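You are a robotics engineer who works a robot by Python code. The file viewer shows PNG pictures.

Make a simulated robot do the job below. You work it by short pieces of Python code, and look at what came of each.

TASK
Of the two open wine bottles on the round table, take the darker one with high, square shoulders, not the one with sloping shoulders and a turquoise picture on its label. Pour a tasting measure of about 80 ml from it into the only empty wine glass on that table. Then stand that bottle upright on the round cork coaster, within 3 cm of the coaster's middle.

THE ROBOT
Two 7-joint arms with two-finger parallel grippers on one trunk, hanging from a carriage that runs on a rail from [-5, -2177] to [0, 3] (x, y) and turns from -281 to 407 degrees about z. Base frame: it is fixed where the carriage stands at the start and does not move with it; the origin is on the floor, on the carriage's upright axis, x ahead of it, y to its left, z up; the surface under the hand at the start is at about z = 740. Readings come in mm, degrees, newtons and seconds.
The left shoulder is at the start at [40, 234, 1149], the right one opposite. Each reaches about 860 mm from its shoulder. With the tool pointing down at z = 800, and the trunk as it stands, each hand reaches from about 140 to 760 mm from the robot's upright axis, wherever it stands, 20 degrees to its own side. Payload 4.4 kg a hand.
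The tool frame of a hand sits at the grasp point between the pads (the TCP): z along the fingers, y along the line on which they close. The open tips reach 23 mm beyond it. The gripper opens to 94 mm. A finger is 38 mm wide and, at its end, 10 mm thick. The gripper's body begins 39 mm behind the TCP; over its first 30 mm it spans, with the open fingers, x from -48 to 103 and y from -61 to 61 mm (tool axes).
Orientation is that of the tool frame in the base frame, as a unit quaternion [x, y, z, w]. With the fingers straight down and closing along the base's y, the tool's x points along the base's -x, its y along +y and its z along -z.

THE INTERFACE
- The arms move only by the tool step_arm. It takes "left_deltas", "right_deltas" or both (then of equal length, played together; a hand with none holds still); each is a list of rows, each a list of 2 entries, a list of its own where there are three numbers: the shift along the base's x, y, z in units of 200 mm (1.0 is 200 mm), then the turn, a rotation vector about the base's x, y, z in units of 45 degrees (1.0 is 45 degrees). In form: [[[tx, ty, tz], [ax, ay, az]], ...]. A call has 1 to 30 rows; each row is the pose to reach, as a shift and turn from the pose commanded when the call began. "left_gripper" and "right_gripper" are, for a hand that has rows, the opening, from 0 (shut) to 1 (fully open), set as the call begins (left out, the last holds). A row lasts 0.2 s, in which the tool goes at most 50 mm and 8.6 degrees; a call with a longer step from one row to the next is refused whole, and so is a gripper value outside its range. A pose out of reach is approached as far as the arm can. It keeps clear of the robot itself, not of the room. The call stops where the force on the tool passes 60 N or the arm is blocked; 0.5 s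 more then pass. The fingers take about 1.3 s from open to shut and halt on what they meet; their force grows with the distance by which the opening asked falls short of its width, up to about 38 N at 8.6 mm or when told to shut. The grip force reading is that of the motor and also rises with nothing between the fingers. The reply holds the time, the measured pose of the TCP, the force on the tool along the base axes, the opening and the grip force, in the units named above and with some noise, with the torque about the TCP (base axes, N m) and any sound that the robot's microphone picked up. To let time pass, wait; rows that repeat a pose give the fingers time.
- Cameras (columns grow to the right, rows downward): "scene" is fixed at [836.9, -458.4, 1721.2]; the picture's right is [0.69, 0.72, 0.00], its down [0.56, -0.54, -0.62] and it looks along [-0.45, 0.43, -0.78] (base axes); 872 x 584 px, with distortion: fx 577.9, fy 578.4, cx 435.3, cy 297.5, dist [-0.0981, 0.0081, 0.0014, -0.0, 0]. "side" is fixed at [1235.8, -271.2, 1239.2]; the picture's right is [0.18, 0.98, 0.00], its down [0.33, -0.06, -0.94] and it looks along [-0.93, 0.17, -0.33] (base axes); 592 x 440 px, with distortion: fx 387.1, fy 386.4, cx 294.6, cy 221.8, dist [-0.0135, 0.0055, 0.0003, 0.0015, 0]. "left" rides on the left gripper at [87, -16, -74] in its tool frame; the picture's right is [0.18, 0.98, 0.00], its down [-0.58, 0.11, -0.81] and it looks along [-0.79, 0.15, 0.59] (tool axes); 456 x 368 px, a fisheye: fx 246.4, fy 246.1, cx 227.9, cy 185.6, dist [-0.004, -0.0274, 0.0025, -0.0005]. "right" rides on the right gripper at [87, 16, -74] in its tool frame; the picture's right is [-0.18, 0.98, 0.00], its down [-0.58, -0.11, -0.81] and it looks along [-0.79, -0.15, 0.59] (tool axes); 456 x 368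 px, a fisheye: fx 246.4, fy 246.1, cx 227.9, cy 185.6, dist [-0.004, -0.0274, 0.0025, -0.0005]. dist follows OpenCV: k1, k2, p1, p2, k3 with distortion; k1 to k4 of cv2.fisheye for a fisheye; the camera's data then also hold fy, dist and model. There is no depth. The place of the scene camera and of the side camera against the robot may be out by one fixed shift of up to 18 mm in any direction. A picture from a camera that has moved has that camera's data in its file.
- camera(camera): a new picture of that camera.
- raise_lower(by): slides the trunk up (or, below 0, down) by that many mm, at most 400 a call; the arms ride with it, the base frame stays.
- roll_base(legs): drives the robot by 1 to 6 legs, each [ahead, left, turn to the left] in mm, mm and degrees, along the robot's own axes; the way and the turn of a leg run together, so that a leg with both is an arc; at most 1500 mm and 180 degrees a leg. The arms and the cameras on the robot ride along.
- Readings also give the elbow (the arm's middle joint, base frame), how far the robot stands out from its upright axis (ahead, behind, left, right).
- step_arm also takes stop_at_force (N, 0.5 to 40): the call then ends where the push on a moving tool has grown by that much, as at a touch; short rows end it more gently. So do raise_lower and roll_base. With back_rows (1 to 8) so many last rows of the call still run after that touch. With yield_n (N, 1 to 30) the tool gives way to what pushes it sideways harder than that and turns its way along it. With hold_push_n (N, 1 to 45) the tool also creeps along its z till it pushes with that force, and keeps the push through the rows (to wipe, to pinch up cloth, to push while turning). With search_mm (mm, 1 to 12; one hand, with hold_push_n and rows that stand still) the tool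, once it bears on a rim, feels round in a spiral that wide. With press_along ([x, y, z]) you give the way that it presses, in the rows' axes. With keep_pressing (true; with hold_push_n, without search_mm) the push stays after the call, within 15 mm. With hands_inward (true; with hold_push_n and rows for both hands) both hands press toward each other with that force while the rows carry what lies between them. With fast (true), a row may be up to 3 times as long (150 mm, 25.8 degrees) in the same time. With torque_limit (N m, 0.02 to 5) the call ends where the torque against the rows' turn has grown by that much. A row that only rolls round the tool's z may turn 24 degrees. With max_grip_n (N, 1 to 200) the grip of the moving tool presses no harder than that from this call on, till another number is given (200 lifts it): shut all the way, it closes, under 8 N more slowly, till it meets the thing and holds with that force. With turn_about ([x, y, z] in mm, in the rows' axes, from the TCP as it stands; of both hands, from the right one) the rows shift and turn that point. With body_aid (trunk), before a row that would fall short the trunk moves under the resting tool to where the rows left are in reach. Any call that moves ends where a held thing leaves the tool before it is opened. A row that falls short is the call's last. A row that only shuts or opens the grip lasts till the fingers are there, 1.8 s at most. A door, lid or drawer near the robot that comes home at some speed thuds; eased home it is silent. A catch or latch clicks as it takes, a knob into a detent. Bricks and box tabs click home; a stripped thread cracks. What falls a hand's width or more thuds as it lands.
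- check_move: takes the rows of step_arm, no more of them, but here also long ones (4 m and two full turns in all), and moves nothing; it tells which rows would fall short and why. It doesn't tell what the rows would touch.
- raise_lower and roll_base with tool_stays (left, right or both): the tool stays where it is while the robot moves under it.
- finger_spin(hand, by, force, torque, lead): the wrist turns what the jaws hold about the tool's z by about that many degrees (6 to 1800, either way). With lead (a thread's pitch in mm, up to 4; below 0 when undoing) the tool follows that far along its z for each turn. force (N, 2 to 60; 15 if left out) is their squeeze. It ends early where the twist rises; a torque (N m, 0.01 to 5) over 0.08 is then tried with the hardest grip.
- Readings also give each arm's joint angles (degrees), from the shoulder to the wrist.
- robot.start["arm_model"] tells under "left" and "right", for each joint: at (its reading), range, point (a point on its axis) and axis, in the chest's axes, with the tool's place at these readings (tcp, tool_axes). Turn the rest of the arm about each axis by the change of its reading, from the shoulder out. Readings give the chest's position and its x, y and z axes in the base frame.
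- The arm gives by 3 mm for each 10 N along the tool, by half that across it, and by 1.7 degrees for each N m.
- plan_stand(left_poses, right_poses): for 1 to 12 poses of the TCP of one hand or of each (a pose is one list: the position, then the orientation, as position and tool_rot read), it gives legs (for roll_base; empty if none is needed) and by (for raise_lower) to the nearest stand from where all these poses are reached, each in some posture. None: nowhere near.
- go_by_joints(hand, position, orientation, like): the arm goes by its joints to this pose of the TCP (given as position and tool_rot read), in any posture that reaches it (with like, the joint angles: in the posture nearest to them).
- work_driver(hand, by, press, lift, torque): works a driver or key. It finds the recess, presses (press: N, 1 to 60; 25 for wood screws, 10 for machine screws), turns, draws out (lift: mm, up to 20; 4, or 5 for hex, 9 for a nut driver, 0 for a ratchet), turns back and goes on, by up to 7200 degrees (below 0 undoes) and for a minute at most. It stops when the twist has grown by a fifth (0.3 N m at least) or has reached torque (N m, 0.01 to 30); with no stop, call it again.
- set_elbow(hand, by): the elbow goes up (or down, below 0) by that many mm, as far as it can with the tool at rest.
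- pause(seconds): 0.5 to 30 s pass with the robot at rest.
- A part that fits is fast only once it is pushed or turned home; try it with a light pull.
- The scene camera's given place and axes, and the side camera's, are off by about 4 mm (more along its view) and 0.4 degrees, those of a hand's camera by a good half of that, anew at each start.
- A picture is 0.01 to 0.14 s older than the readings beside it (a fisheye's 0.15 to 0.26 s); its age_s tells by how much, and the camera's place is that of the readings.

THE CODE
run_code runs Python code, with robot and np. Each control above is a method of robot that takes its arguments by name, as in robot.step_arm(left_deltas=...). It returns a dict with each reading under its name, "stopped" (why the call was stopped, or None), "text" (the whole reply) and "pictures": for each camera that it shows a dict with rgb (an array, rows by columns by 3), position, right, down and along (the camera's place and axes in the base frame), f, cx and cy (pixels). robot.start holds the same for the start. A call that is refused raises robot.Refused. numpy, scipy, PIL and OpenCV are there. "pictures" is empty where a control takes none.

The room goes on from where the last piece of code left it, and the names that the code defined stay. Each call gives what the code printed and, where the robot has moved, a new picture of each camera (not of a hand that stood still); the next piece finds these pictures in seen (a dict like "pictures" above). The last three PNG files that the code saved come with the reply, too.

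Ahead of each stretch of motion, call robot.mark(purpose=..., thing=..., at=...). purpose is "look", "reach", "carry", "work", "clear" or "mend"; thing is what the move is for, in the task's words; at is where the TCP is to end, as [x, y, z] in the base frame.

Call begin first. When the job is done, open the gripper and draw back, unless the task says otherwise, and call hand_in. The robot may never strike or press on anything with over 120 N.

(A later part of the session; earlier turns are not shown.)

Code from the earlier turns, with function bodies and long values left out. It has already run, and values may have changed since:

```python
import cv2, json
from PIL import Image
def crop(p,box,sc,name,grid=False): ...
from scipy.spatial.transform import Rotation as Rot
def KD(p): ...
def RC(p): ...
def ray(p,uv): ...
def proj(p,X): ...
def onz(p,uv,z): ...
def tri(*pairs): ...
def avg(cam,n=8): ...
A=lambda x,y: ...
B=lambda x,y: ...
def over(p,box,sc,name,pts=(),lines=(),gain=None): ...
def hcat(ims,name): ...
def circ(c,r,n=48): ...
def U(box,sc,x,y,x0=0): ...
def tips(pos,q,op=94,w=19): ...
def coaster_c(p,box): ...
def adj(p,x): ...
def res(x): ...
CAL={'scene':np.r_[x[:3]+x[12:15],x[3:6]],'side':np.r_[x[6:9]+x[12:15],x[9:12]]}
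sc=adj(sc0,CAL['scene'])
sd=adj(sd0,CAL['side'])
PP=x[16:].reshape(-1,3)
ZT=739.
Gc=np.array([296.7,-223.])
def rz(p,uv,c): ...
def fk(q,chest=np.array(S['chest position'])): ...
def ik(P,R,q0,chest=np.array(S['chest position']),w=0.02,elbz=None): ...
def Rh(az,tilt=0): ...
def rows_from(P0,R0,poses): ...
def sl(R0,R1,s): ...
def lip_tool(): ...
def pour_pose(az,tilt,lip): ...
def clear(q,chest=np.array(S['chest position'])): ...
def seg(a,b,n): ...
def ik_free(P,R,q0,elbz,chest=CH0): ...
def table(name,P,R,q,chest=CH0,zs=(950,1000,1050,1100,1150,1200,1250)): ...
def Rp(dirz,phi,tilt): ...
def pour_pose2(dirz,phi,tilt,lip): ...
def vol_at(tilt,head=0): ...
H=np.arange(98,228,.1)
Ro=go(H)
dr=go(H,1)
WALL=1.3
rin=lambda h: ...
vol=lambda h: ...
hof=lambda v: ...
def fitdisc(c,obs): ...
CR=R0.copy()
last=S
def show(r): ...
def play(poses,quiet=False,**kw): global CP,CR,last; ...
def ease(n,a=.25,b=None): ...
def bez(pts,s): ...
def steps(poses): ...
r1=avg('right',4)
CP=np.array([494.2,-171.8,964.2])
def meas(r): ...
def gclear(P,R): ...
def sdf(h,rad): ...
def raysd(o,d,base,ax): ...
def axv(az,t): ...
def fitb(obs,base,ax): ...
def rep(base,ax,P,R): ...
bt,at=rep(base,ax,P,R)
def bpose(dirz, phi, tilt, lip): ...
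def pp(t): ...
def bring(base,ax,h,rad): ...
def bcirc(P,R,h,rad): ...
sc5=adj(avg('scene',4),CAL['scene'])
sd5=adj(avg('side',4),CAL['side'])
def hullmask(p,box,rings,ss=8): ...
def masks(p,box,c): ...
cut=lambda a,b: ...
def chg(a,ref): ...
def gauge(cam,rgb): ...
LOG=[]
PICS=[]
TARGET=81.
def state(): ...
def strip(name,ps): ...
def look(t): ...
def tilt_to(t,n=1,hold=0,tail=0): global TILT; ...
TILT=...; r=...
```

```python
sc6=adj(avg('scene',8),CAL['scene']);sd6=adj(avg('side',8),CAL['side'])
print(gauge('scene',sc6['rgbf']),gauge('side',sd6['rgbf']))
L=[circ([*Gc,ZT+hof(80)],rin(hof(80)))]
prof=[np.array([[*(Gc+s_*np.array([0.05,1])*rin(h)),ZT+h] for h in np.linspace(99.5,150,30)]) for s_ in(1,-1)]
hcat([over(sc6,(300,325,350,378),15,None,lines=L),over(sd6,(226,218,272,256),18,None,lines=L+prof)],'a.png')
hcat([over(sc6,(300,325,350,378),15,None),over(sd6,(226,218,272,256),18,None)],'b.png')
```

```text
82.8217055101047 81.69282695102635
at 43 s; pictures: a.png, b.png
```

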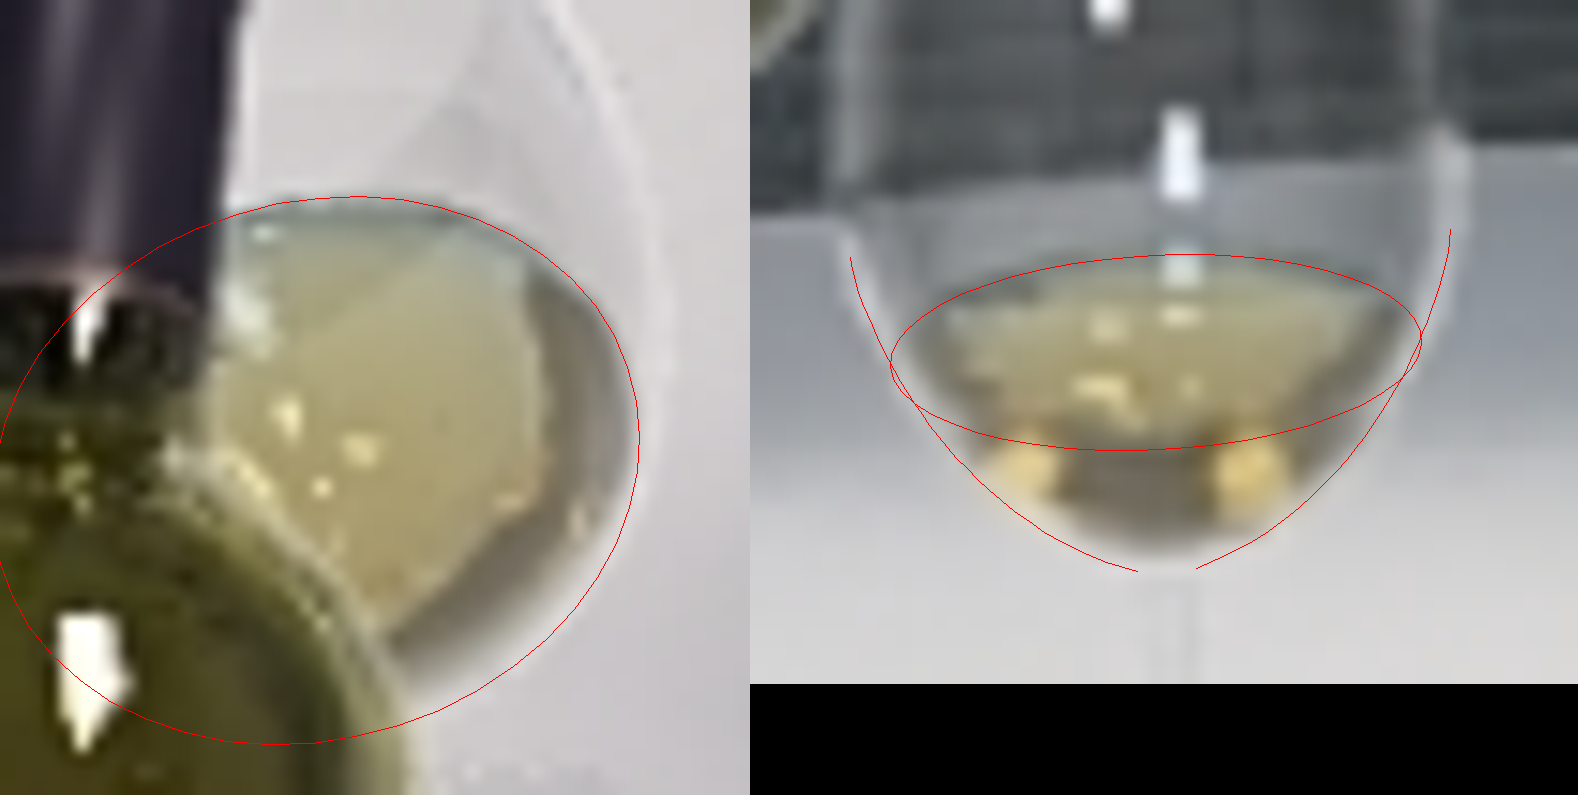

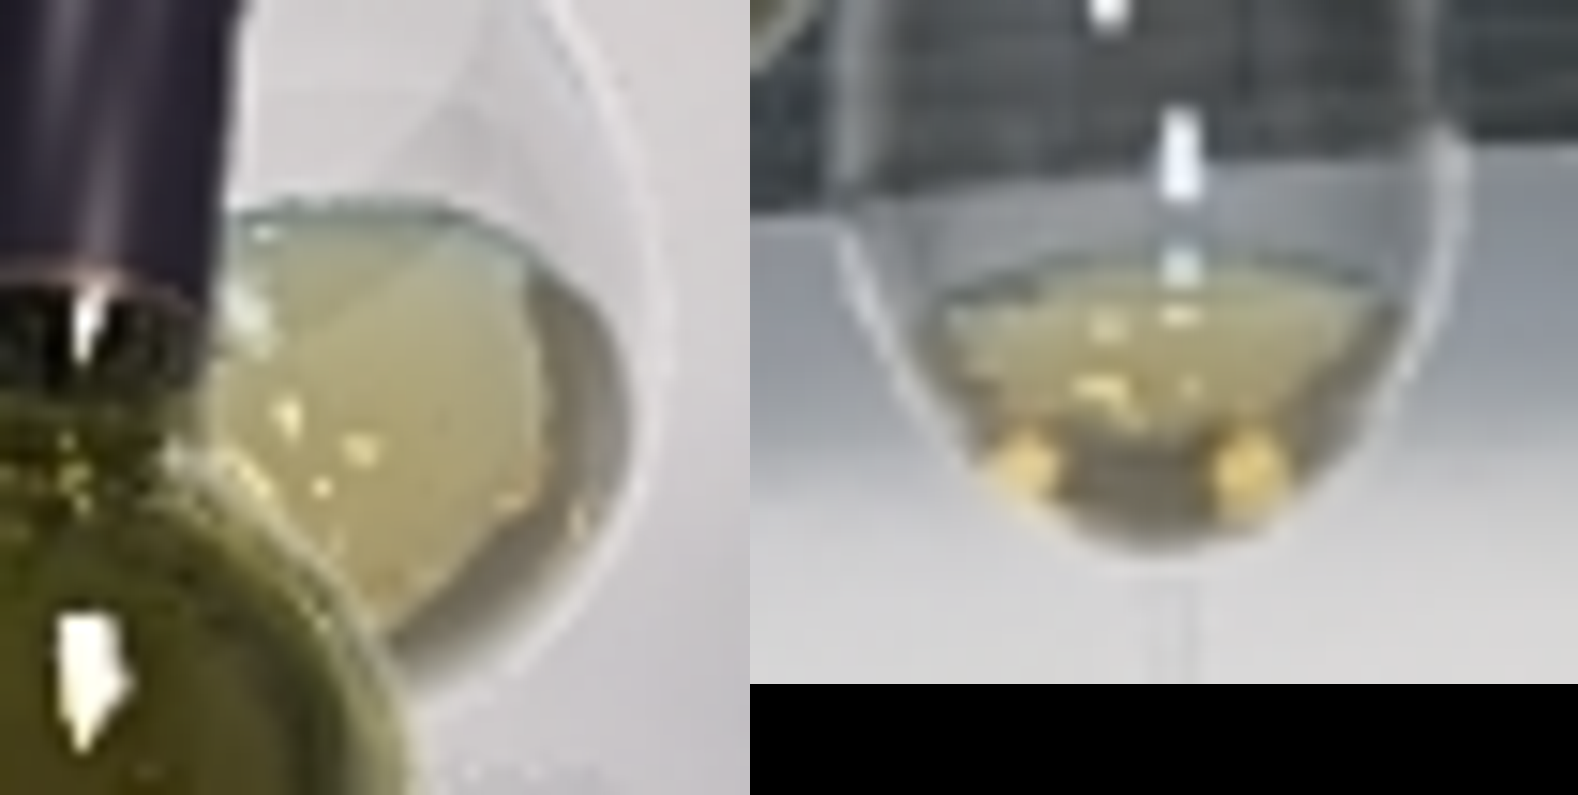

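```python
def dimg(p,q,k=4):
    d=dict(p);f=np.clip(200+(p['rgbf']-q['rgbf'])*k,0,255);d['rgbf']=f;d['rgb']=f.astype(np.uint8);return d
def outline(p,c,h,dw=0):
    Hi_=H+(WALL+dw)*dr/np.sqrt(1+dr*dr);Ri_=Ro-(WALL+dw)/np.sqrt(1+dr*dr)
    X=np.vstack([circ([*c,ZT+k],np.interp(k,Hi_,Ri_),96) for k in np.linspace(Hi_[0],h,40)]);u=proj(p,X)
    i=cv2.convexHull(u.astype(np.float32),returnPoints=False)[:,0];return X[np.r_[i,i[0]]]
hcat([over(dimg(sc6,sc5),(300,325,350,378),15,None,lines=[outline(sc,Gc,134)]),over(dimg(sd6,sd5),(226,218,272,256),18,None,lines=[outline(sd,Gc,134)])],'a.png')
hcat([over(sc6,(540,268,592,315),15,None,lines=[outline(sc,PP[5][:2],130.3)]),over(sd6,(420,243,466,276),18,None,lines=[outline(sd,PP[5][:2],130.3)])],'b.png')
over(r1,(0,185,100,315),8,'c.png',lines=[outline(r1,Gc,228,-1.3)],gain=(110,240))
```

```text
at 43 s; pictures: a.png, b.png, c.png
```

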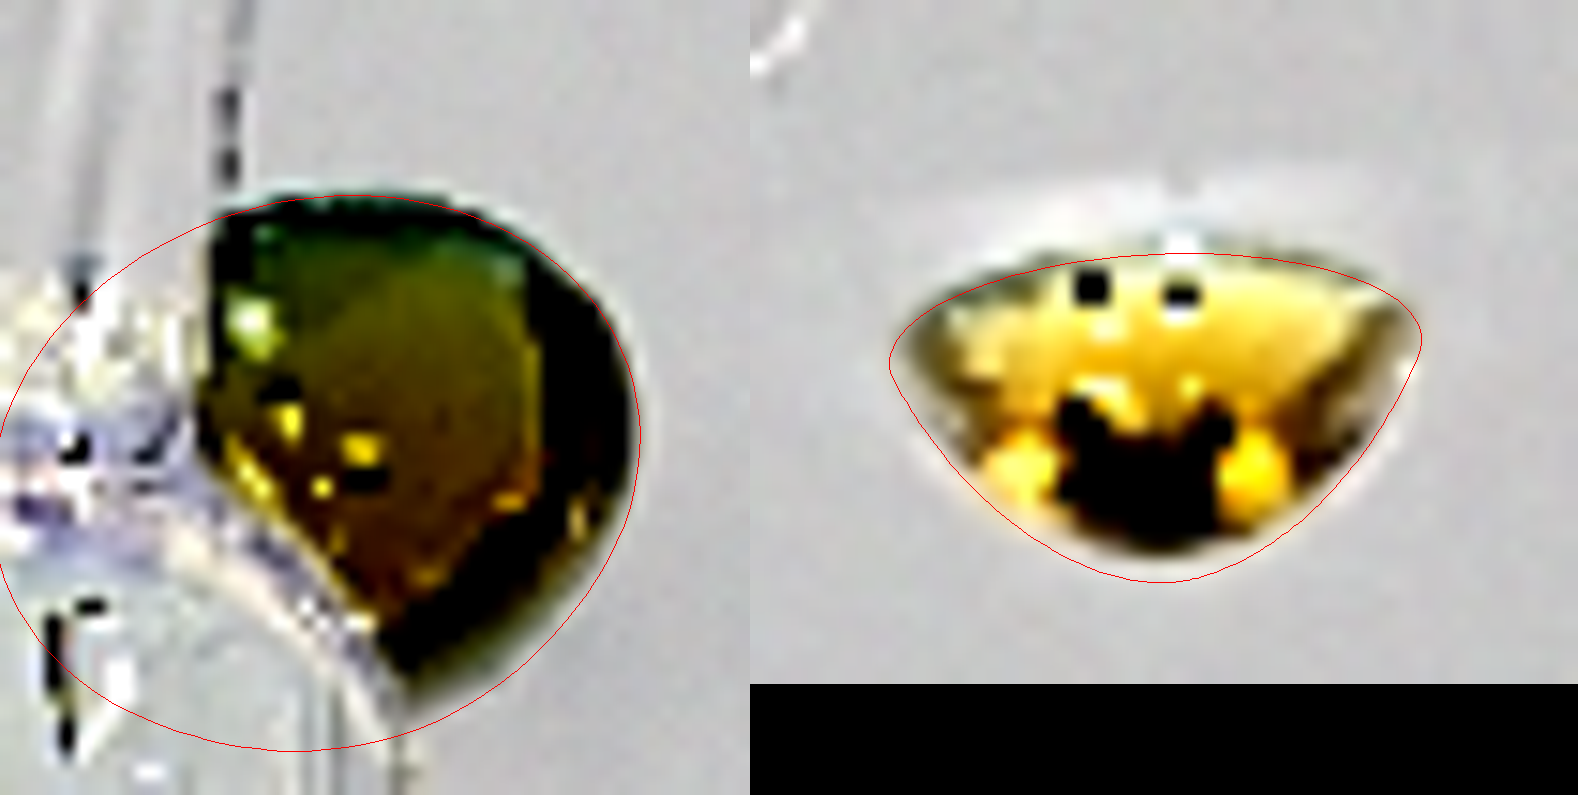

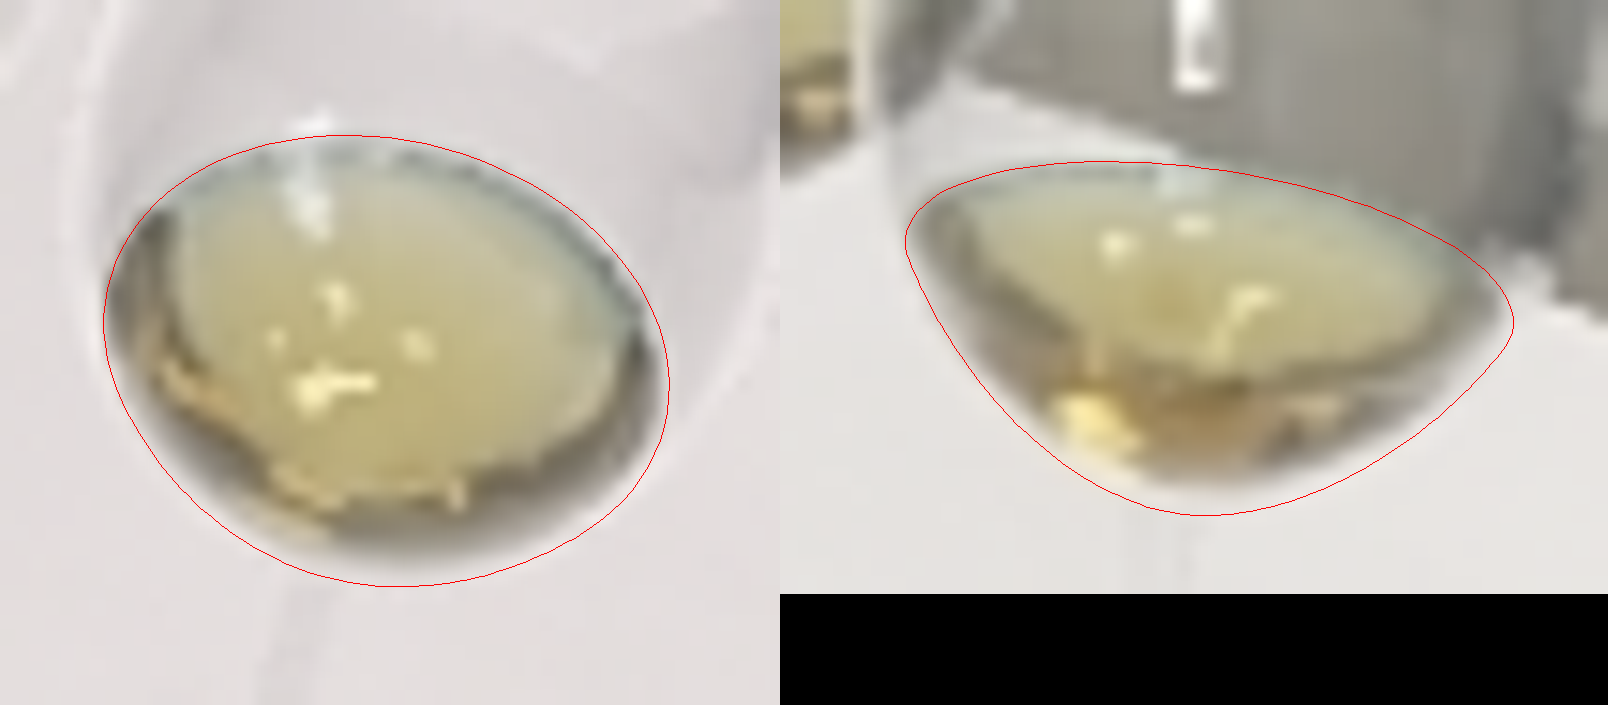

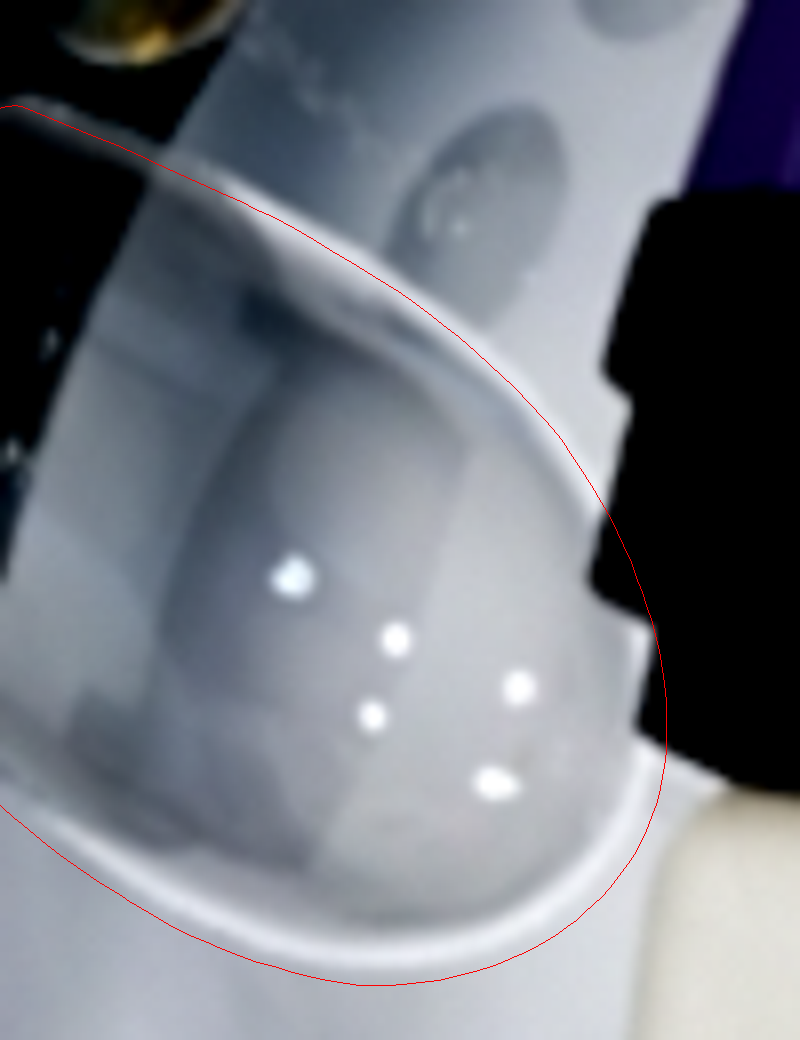

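```python
Cc=PP[6][:2].copy()
bt_p,at_p=bt.copy(),at.copy()
a_=at.copy();a_[1]=0;a_/=np.linalg.norm(a_);b_=np.array([18.6,0,4.7])-140*a_
def upright(b_,a_,az,zb):
    y=np.array([0,1.,0]);y=y-a_*(y@a_);y/=np.linalg.norm(y);F=np.c_[a_,y,np.cross(a_,y)]
    Rt=Rh(az)@F.T;return np.r_[Cc,zb]-Rt@b_,Rt
AZC=72
Pe,Re=upright(b_,a_,AZC,772)
n=25;sr=np.r_[ease(19,.35,.35),np.ones(n-19)];sp=ease(n,.55,.35)
pts=bez([CP,CP+[60,-10,5],Pe+[-25,-20,80],Pe],sp);poses=list(zip(pts,sl(CR,Re,sr)))
print(steps(poses),[float(gclear(*p)) for p in poses[:10]],Pe)
q=np.array(last['right_joint angles'])
for P_,R_ in poses:q,e=ik(P_,R_,q)
print(q.round(),e,clear(q))
ck=robot.check_move(right_deltas=rows_from(CP,CR,poses))['text'];print(ck)
robot.mark(purpose='carry',thing='the darker wine bottle, onto the round cork coaster',at=(Pe-[0,0,28]).round(1).tolist())
if 'every row' in ck and min(gclear(*p) for p in poses)>10: r=play(poses+[poses[-1]]*4);print(r['right_mean force'])
r7=avg('right',4);sc7=adj(avg('scene',6),CAL['scene']);sd7=adj(avg('side',6),CAL['side'])
bt,at=b_,a_;P,R=meas(last)
L=[bcirc(P,R,h,a) for h,a in[(2,36),(141,38),(247,14.7),(301,13.8)]]
hcat([over(sc7,(440,390,570,570),6,None,lines=L,gain=(0,210)),over(sd7,(240,190,330,410),5,None,lines=L,gain=(0,210))],'a.png')
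over(r7,(30,0,350,240),4,'b.png',gain=(0,160))
```

```text
(np.float64(23.0), np.float64(6.5)) [17.4, 21.9, 29.4, 40.1, 54.2, 71.5, 85.7, 99.2, 114.2, 130.5] [ 666.00425452 -199.03885196  894.69697221]
[  66.   40.  -83.   64.  -13.   46. -102.] 8.321955945188832e-05 [159, 183, 299]
every row is in reach
t 48.8 stop None pos [665.6, -199.9, 895.6] cmd [ 666.  -199.   894.7] roterr [-0.25  0.14 -0.11]
  F [0.0, 0.2, -9.9] T [-0.09, 0.02, -0.03] open 79.3 37.9 q [66.7, 39.9, -85.2, 63.3, -11.5, 46.2, -102.5] elb [324.2, -447.4, 1030.8] chest [-0.5, 0.9, 1148.4]
[0.0, 0.06, -9.66]
at 49 s; pictures: scene, right, side, a.png, b.png
```

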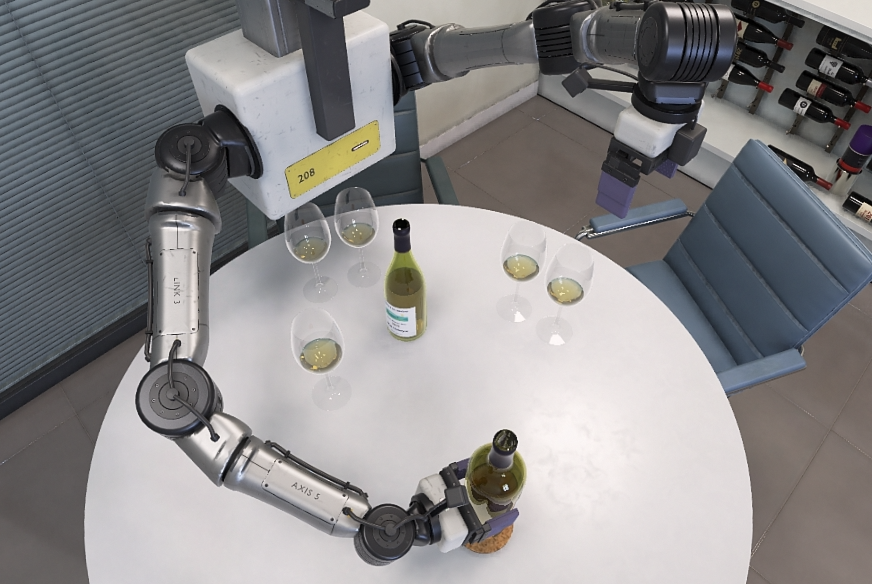

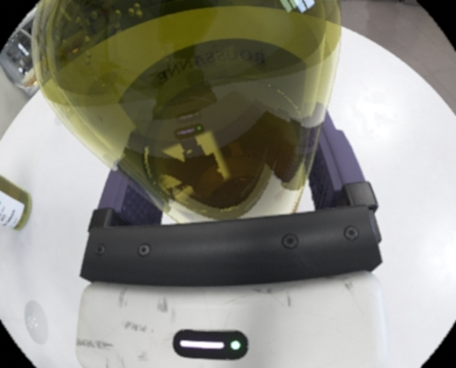

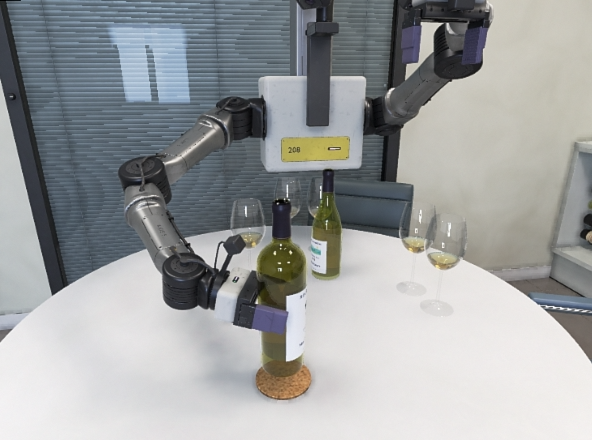

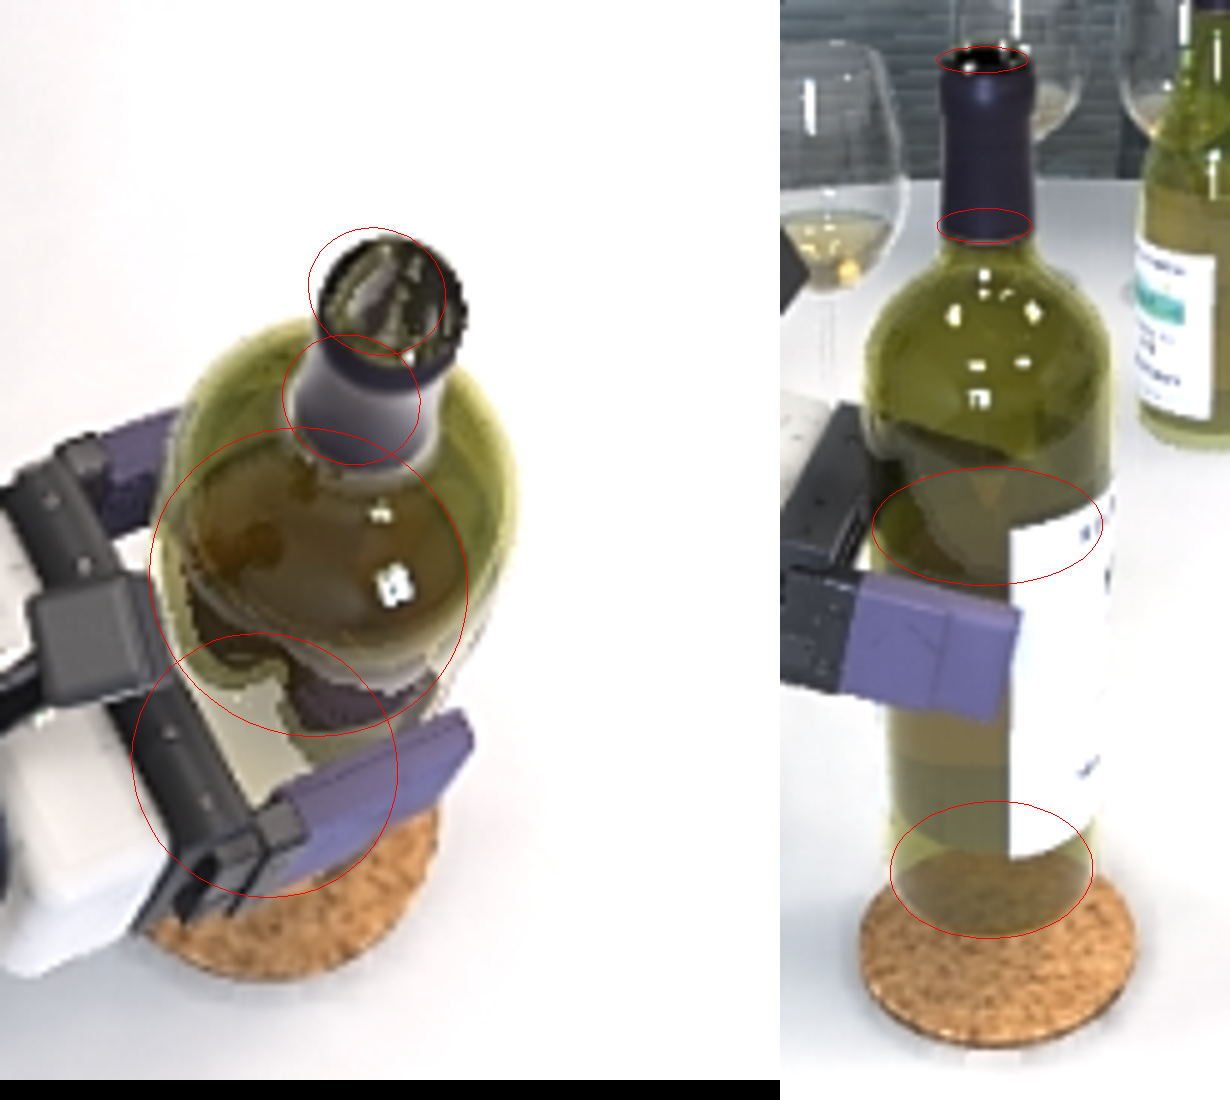

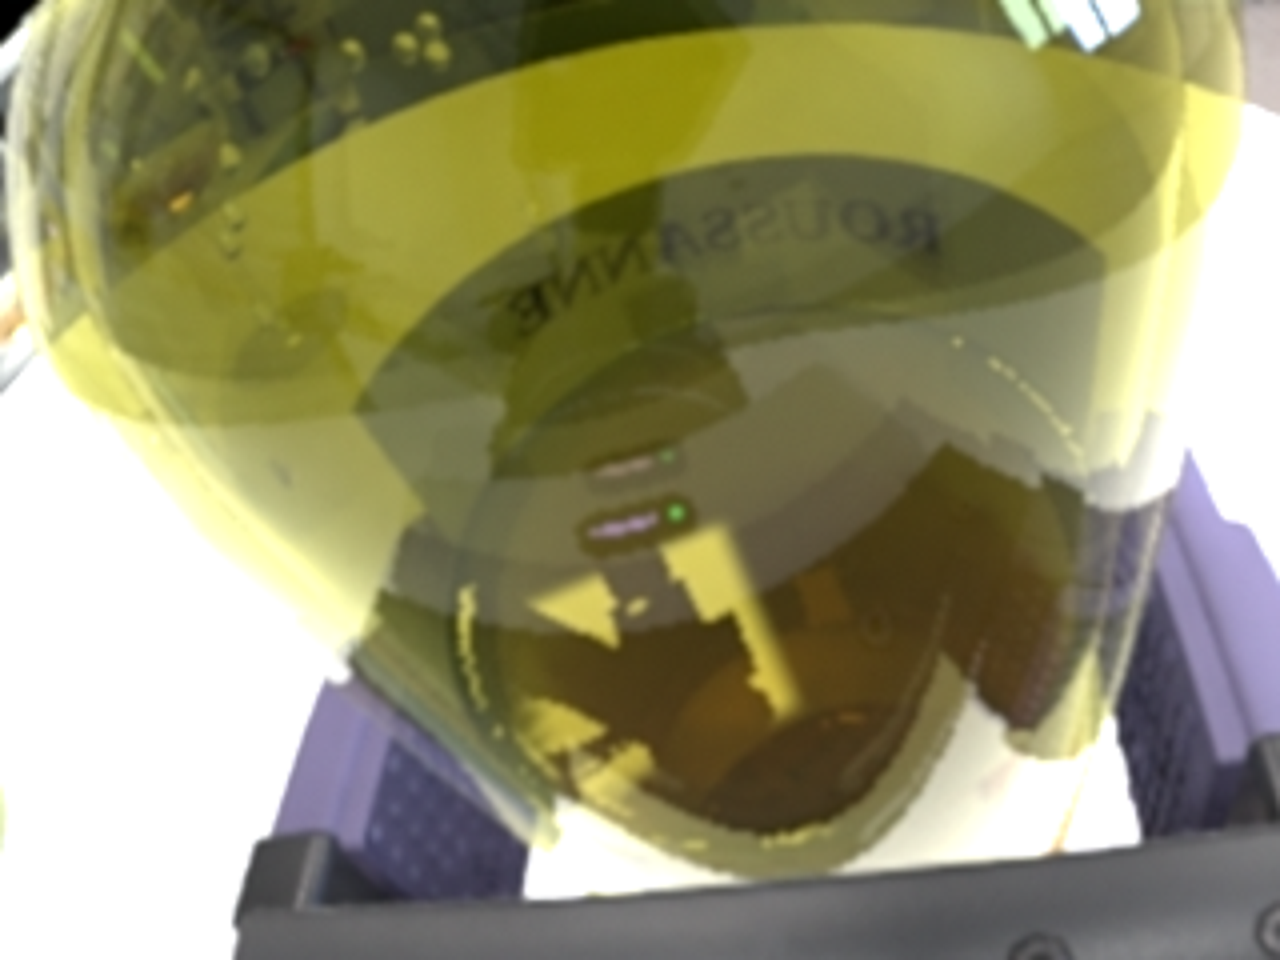

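```python
us=[U((440,390),6,*a) for a in[(392,235),(317,315),(467,312),(442,253),(340,255),(519,500),(495,410),(250,338),(190,400),(161,480),(505,580)]]
vs=[U((240,190),5,*a,780) for a in[(939,90),(1036,90),(940,220),(1035,220),(863,370),(1112,370),(1113,470),(886,800),(887,865),(990,938),(1100,850),(987,45)]]
base,ax,f=fitb([(sc7,us),(sd7,vs)],P+R@bt,R@at);print(f.round(1));b2_,a2_=rep(base,ax,P,R);print(base)
a3=(a2_+at)/2;a3/=np.linalg.norm(a3);b3=(b2_+bt)/2
Pe,Re=upright(b3,a3,AZC,738);print(Pe-CP,np.degrees(Rot.from_matrix(Re@CR.T).magnitude()))
if np.degrees(np.arccos(ax[2]))<2:
    zs=[5,10,15,19,22,24.5,27,29,31,33,35]
    poses=[(np.r_[CP[:2]+(Pe-CP)[:2]*min(1,z/19),CP[2]-z],sl(CR,Re,min(1,z/19))) for z in zs]
    r=play(poses,stop_at_force=7)
```

```text
[ 0.4 -0.4  0.2  0.8  0.2 -0.9 -1.1 -0.6 -0.9 -0.8 -0.8 -0.3  0.   0.2 -0.1 -0.6 -1.6 -0.6 -0.6  0.4 -0.2  0.7  0.3]
mouth [ 672.6 -190.5 1075.6] tilt 0.85 az 21.7 | tool: pivot 11.14 side 0.6 h140 [19.6  1.9  5.7] mouth [178.5   3.6 -25.6]
[ 668.44267844 -192.19462232  773.61095845]
[ -0.97795181  -0.25157434 -34.39779451] 0.3271742541441874
t: 51.5
left_position: [613.7, 76.0, 1296.5]
left_tool_rot: [0.0, 1.0, 0.0, -0.001]
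left_force: [-0.4, 0.3, -0.1]
left_wrist_torque: [-0.02, -0.03, -0.03]
left_opening: 93.9
left_gripper_force: 0.0
left_joint angles: [115.5, 6.8, -82.3, 44.4, 101.2, -115.2, 41.8]
left_elbow: [376.8, 247.4, 1312.2]
right_position: [664.4, -200.7, 867.7]
right_tool_rot: [0.623, 0.454, 0.516, -0.373]
right_force: [-0.5, 0.2, -7.3]
right_wrist_torque: [-0.02, -0.05, -0.01]
right_opening: 79.3
right_gripper_force: 37.4
right_joint angles: [63.4, 38.0, -83.3, 59.6, -11.3, 48.2, -105.9]
right_elbow: [323.4, -438.9, 1009.9]
right joints allow a turn about the tool's z of: [310.0, -80.0]
trunk travel left (down, up): [-286.0, 484.0]
robot x, y, heading: [1.8, 2.8, 0.1]
stands out: [721.0, 94.0, 324.0, 509.0]
chest position: [-0.3, 0.9, 1148.4]
chest axes: [[1.0, 0.0, -0.0005], [0.0, 1.0, 0.0002], [0.0005, -0.0002, 1.0]]
stopped in row 11 (right hand): the force on the tool changed by as much as was asked; the commanded pose now lies on the row's line, as far along as the tool got
t 51.5 stop stopped in row 11 (right hand): the force on the tool changed by as much as was asked; the commanded pose now lies on the row's line, as far along as the tool got pos [664.4, -200.7, 867.7] cmd [ 664.4 -200.7  867.7] roterr [0. 0. 0.]
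  F [-0.5, 0.2, -7.3] T [-0.02, -0.05, -0.01] open 79.3 37.4 q [63.4, 38.0, -83.3, 59.6, -11.3, 48.2, -105.9] elb [323.4, -438.9, 1009.9] chest [-0.3, 0.9, 1148.4]
at 52 s; pictures: scene, right, side
```

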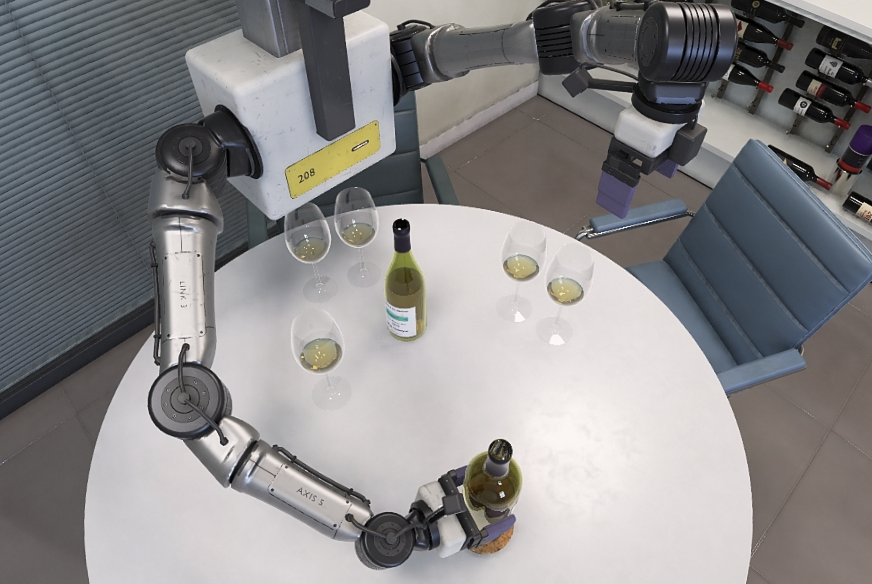

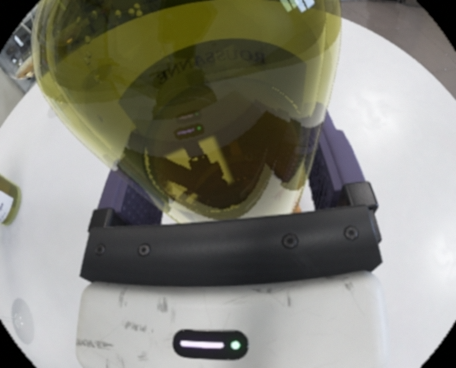

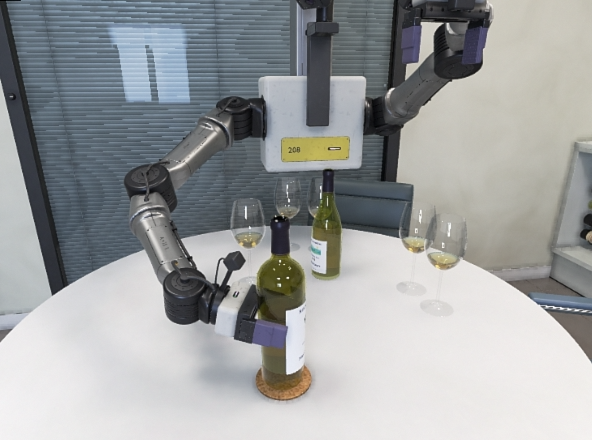

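```python
back=-Rh(AZC)[:,2];Pend=CP+140*back+[0,0,70]
robot.mark(purpose='clear',thing='the darker wine bottle on the cork coaster',at=Pend.round(1).tolist())
r=play([(CP+[0,0,-1.],CR)]*3,right_gripper=1.0)
if r['right_opening']>92 and not r['stopped']:
    s=ease(10,.45,.3);pts=bez([CP,CP+60*back+[0,0,8],CP+115*back+[0,0,20],Pend],s)
    r=play([(p,CR) for p in pts])
sc8=adj(avg('scene',8),CAL['scene']);sd8=adj(avg('side',8),CAL['side'])
print(gauge('scene',sc8['rgbf']),gauge('side',sd8['rgbf']))
L=[circ([*Cc,744+h],a) for h,a in[(0,50),(2,36),(141,38),(301,13.8)]]
hcat([over(sc8,(440,420,560,570),6,None,lines=L,gain=(0,210)),over(sd8,(240,200,330,410),5,None,lines=L,gain=(0,210))],'a.png')
over(dimg(sc8,sc,5),(220,170,660,580),3,'b.png')
```

```text
t 53.1 stop None pos [664.4, -199.7, 866.8] cmd [ 664.4 -200.7  866.7] roterr [-0.49  0.24 -0.07]
  F [0.0, 0.4, -0.2] T [-0.05, -0.03, 0.02] open 94.0 0.1 q [63.4, 38.0, -83.5, 59.8, -11.5, 47.9, -105.7] elb [323.4, -438.9, 1009.9] chest [0.3, 0.7, 1148.4]
t 55.6 stop None pos [623.7, -332.4, 938.1] cmd [ 621.1 -333.8  937.7] roterr [-0.49  0.24 -0.07]
  F [0.1, 0.1, 0.0] T [0.01, -0.02, 0.01] open 94.0 0.1 q [67.2, 55.2, -82.8, 68.1, -11.5, 57.0, -101.4] elb [261.2, -523.8, 1061.6] chest [-0.4, -0.4, 1149.6]
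82.8217055101047 218.95007513881336
at 56 s; pictures: scene, right, side, a.png, b.png
```

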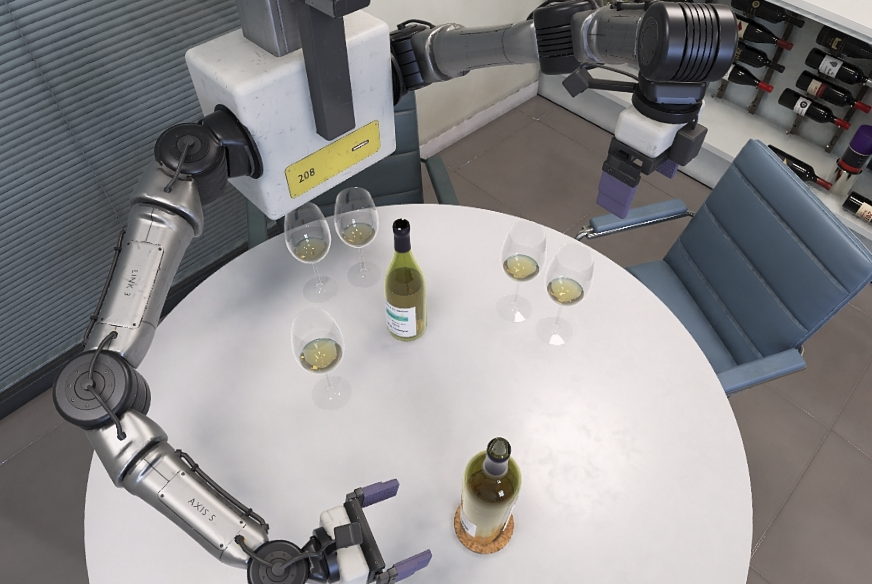

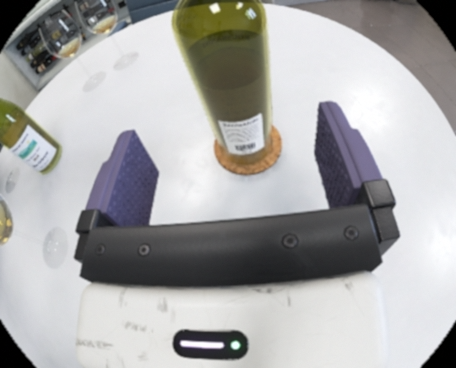

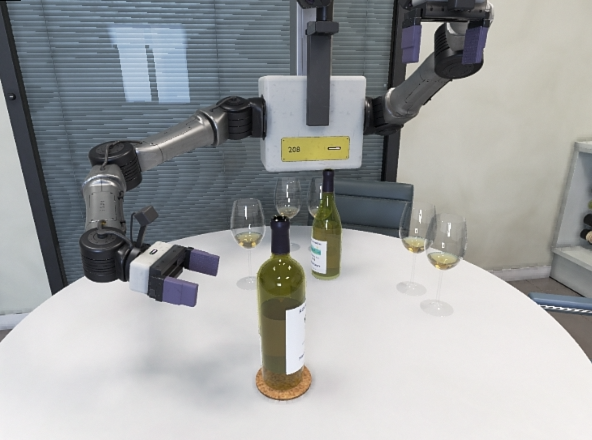

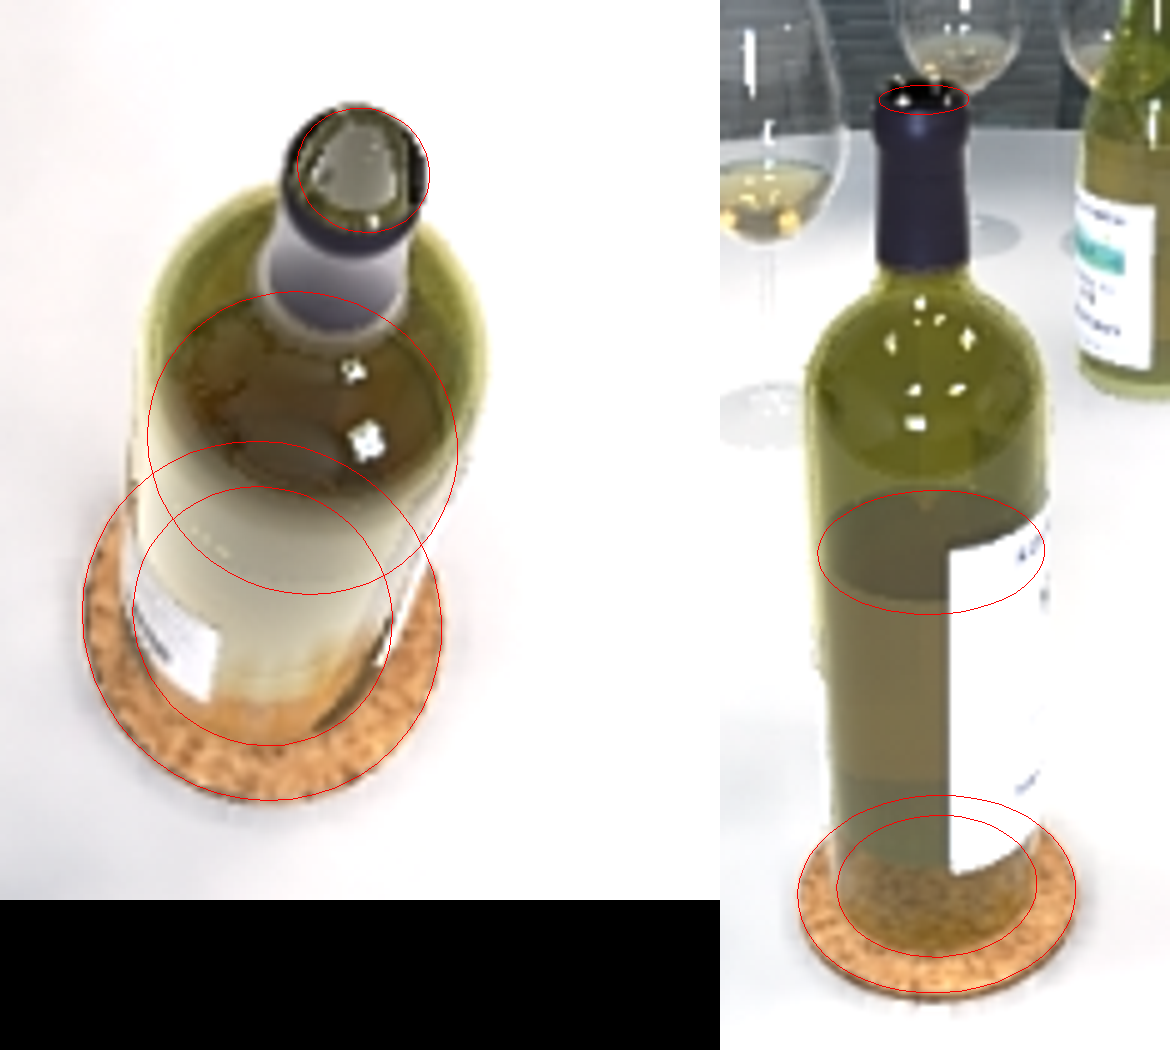

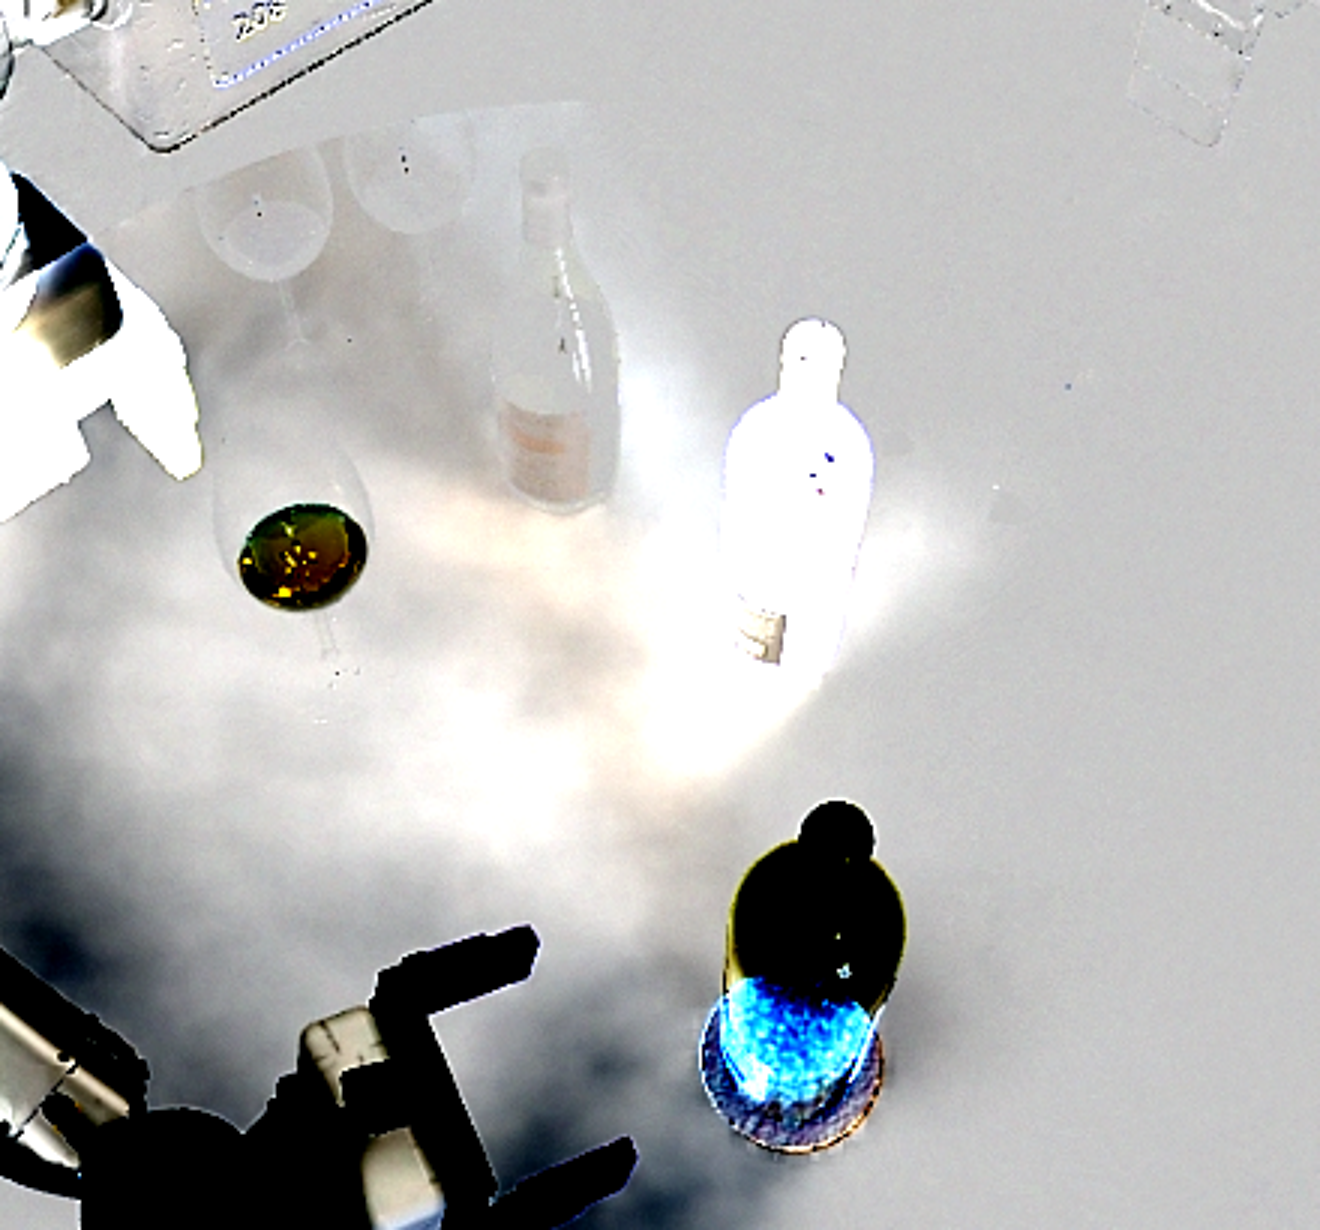

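```python
r8=avg('right',8)
hcat([over(sd,(330,225,380,275),15,None,gain=(30,150)),over(sd8,(252,280,312,335),14,None,gain=(30,150))],'a.png')
hcat([over(r1,(190,50,285,130),8,None,gain=(40,130)),over(r8,(175,10,280,110),8,None,gain=(40,130))],'b.png')
hcat([over(sc8,(292,330,350,382),14,None,lines=[outline(sc,Gc,134.6,1.2)]),over(sc8,(292,330,350,382),14,None)],'c.png')
```

```text
at 56 s; pictures: a.png, b.png, c.png
```

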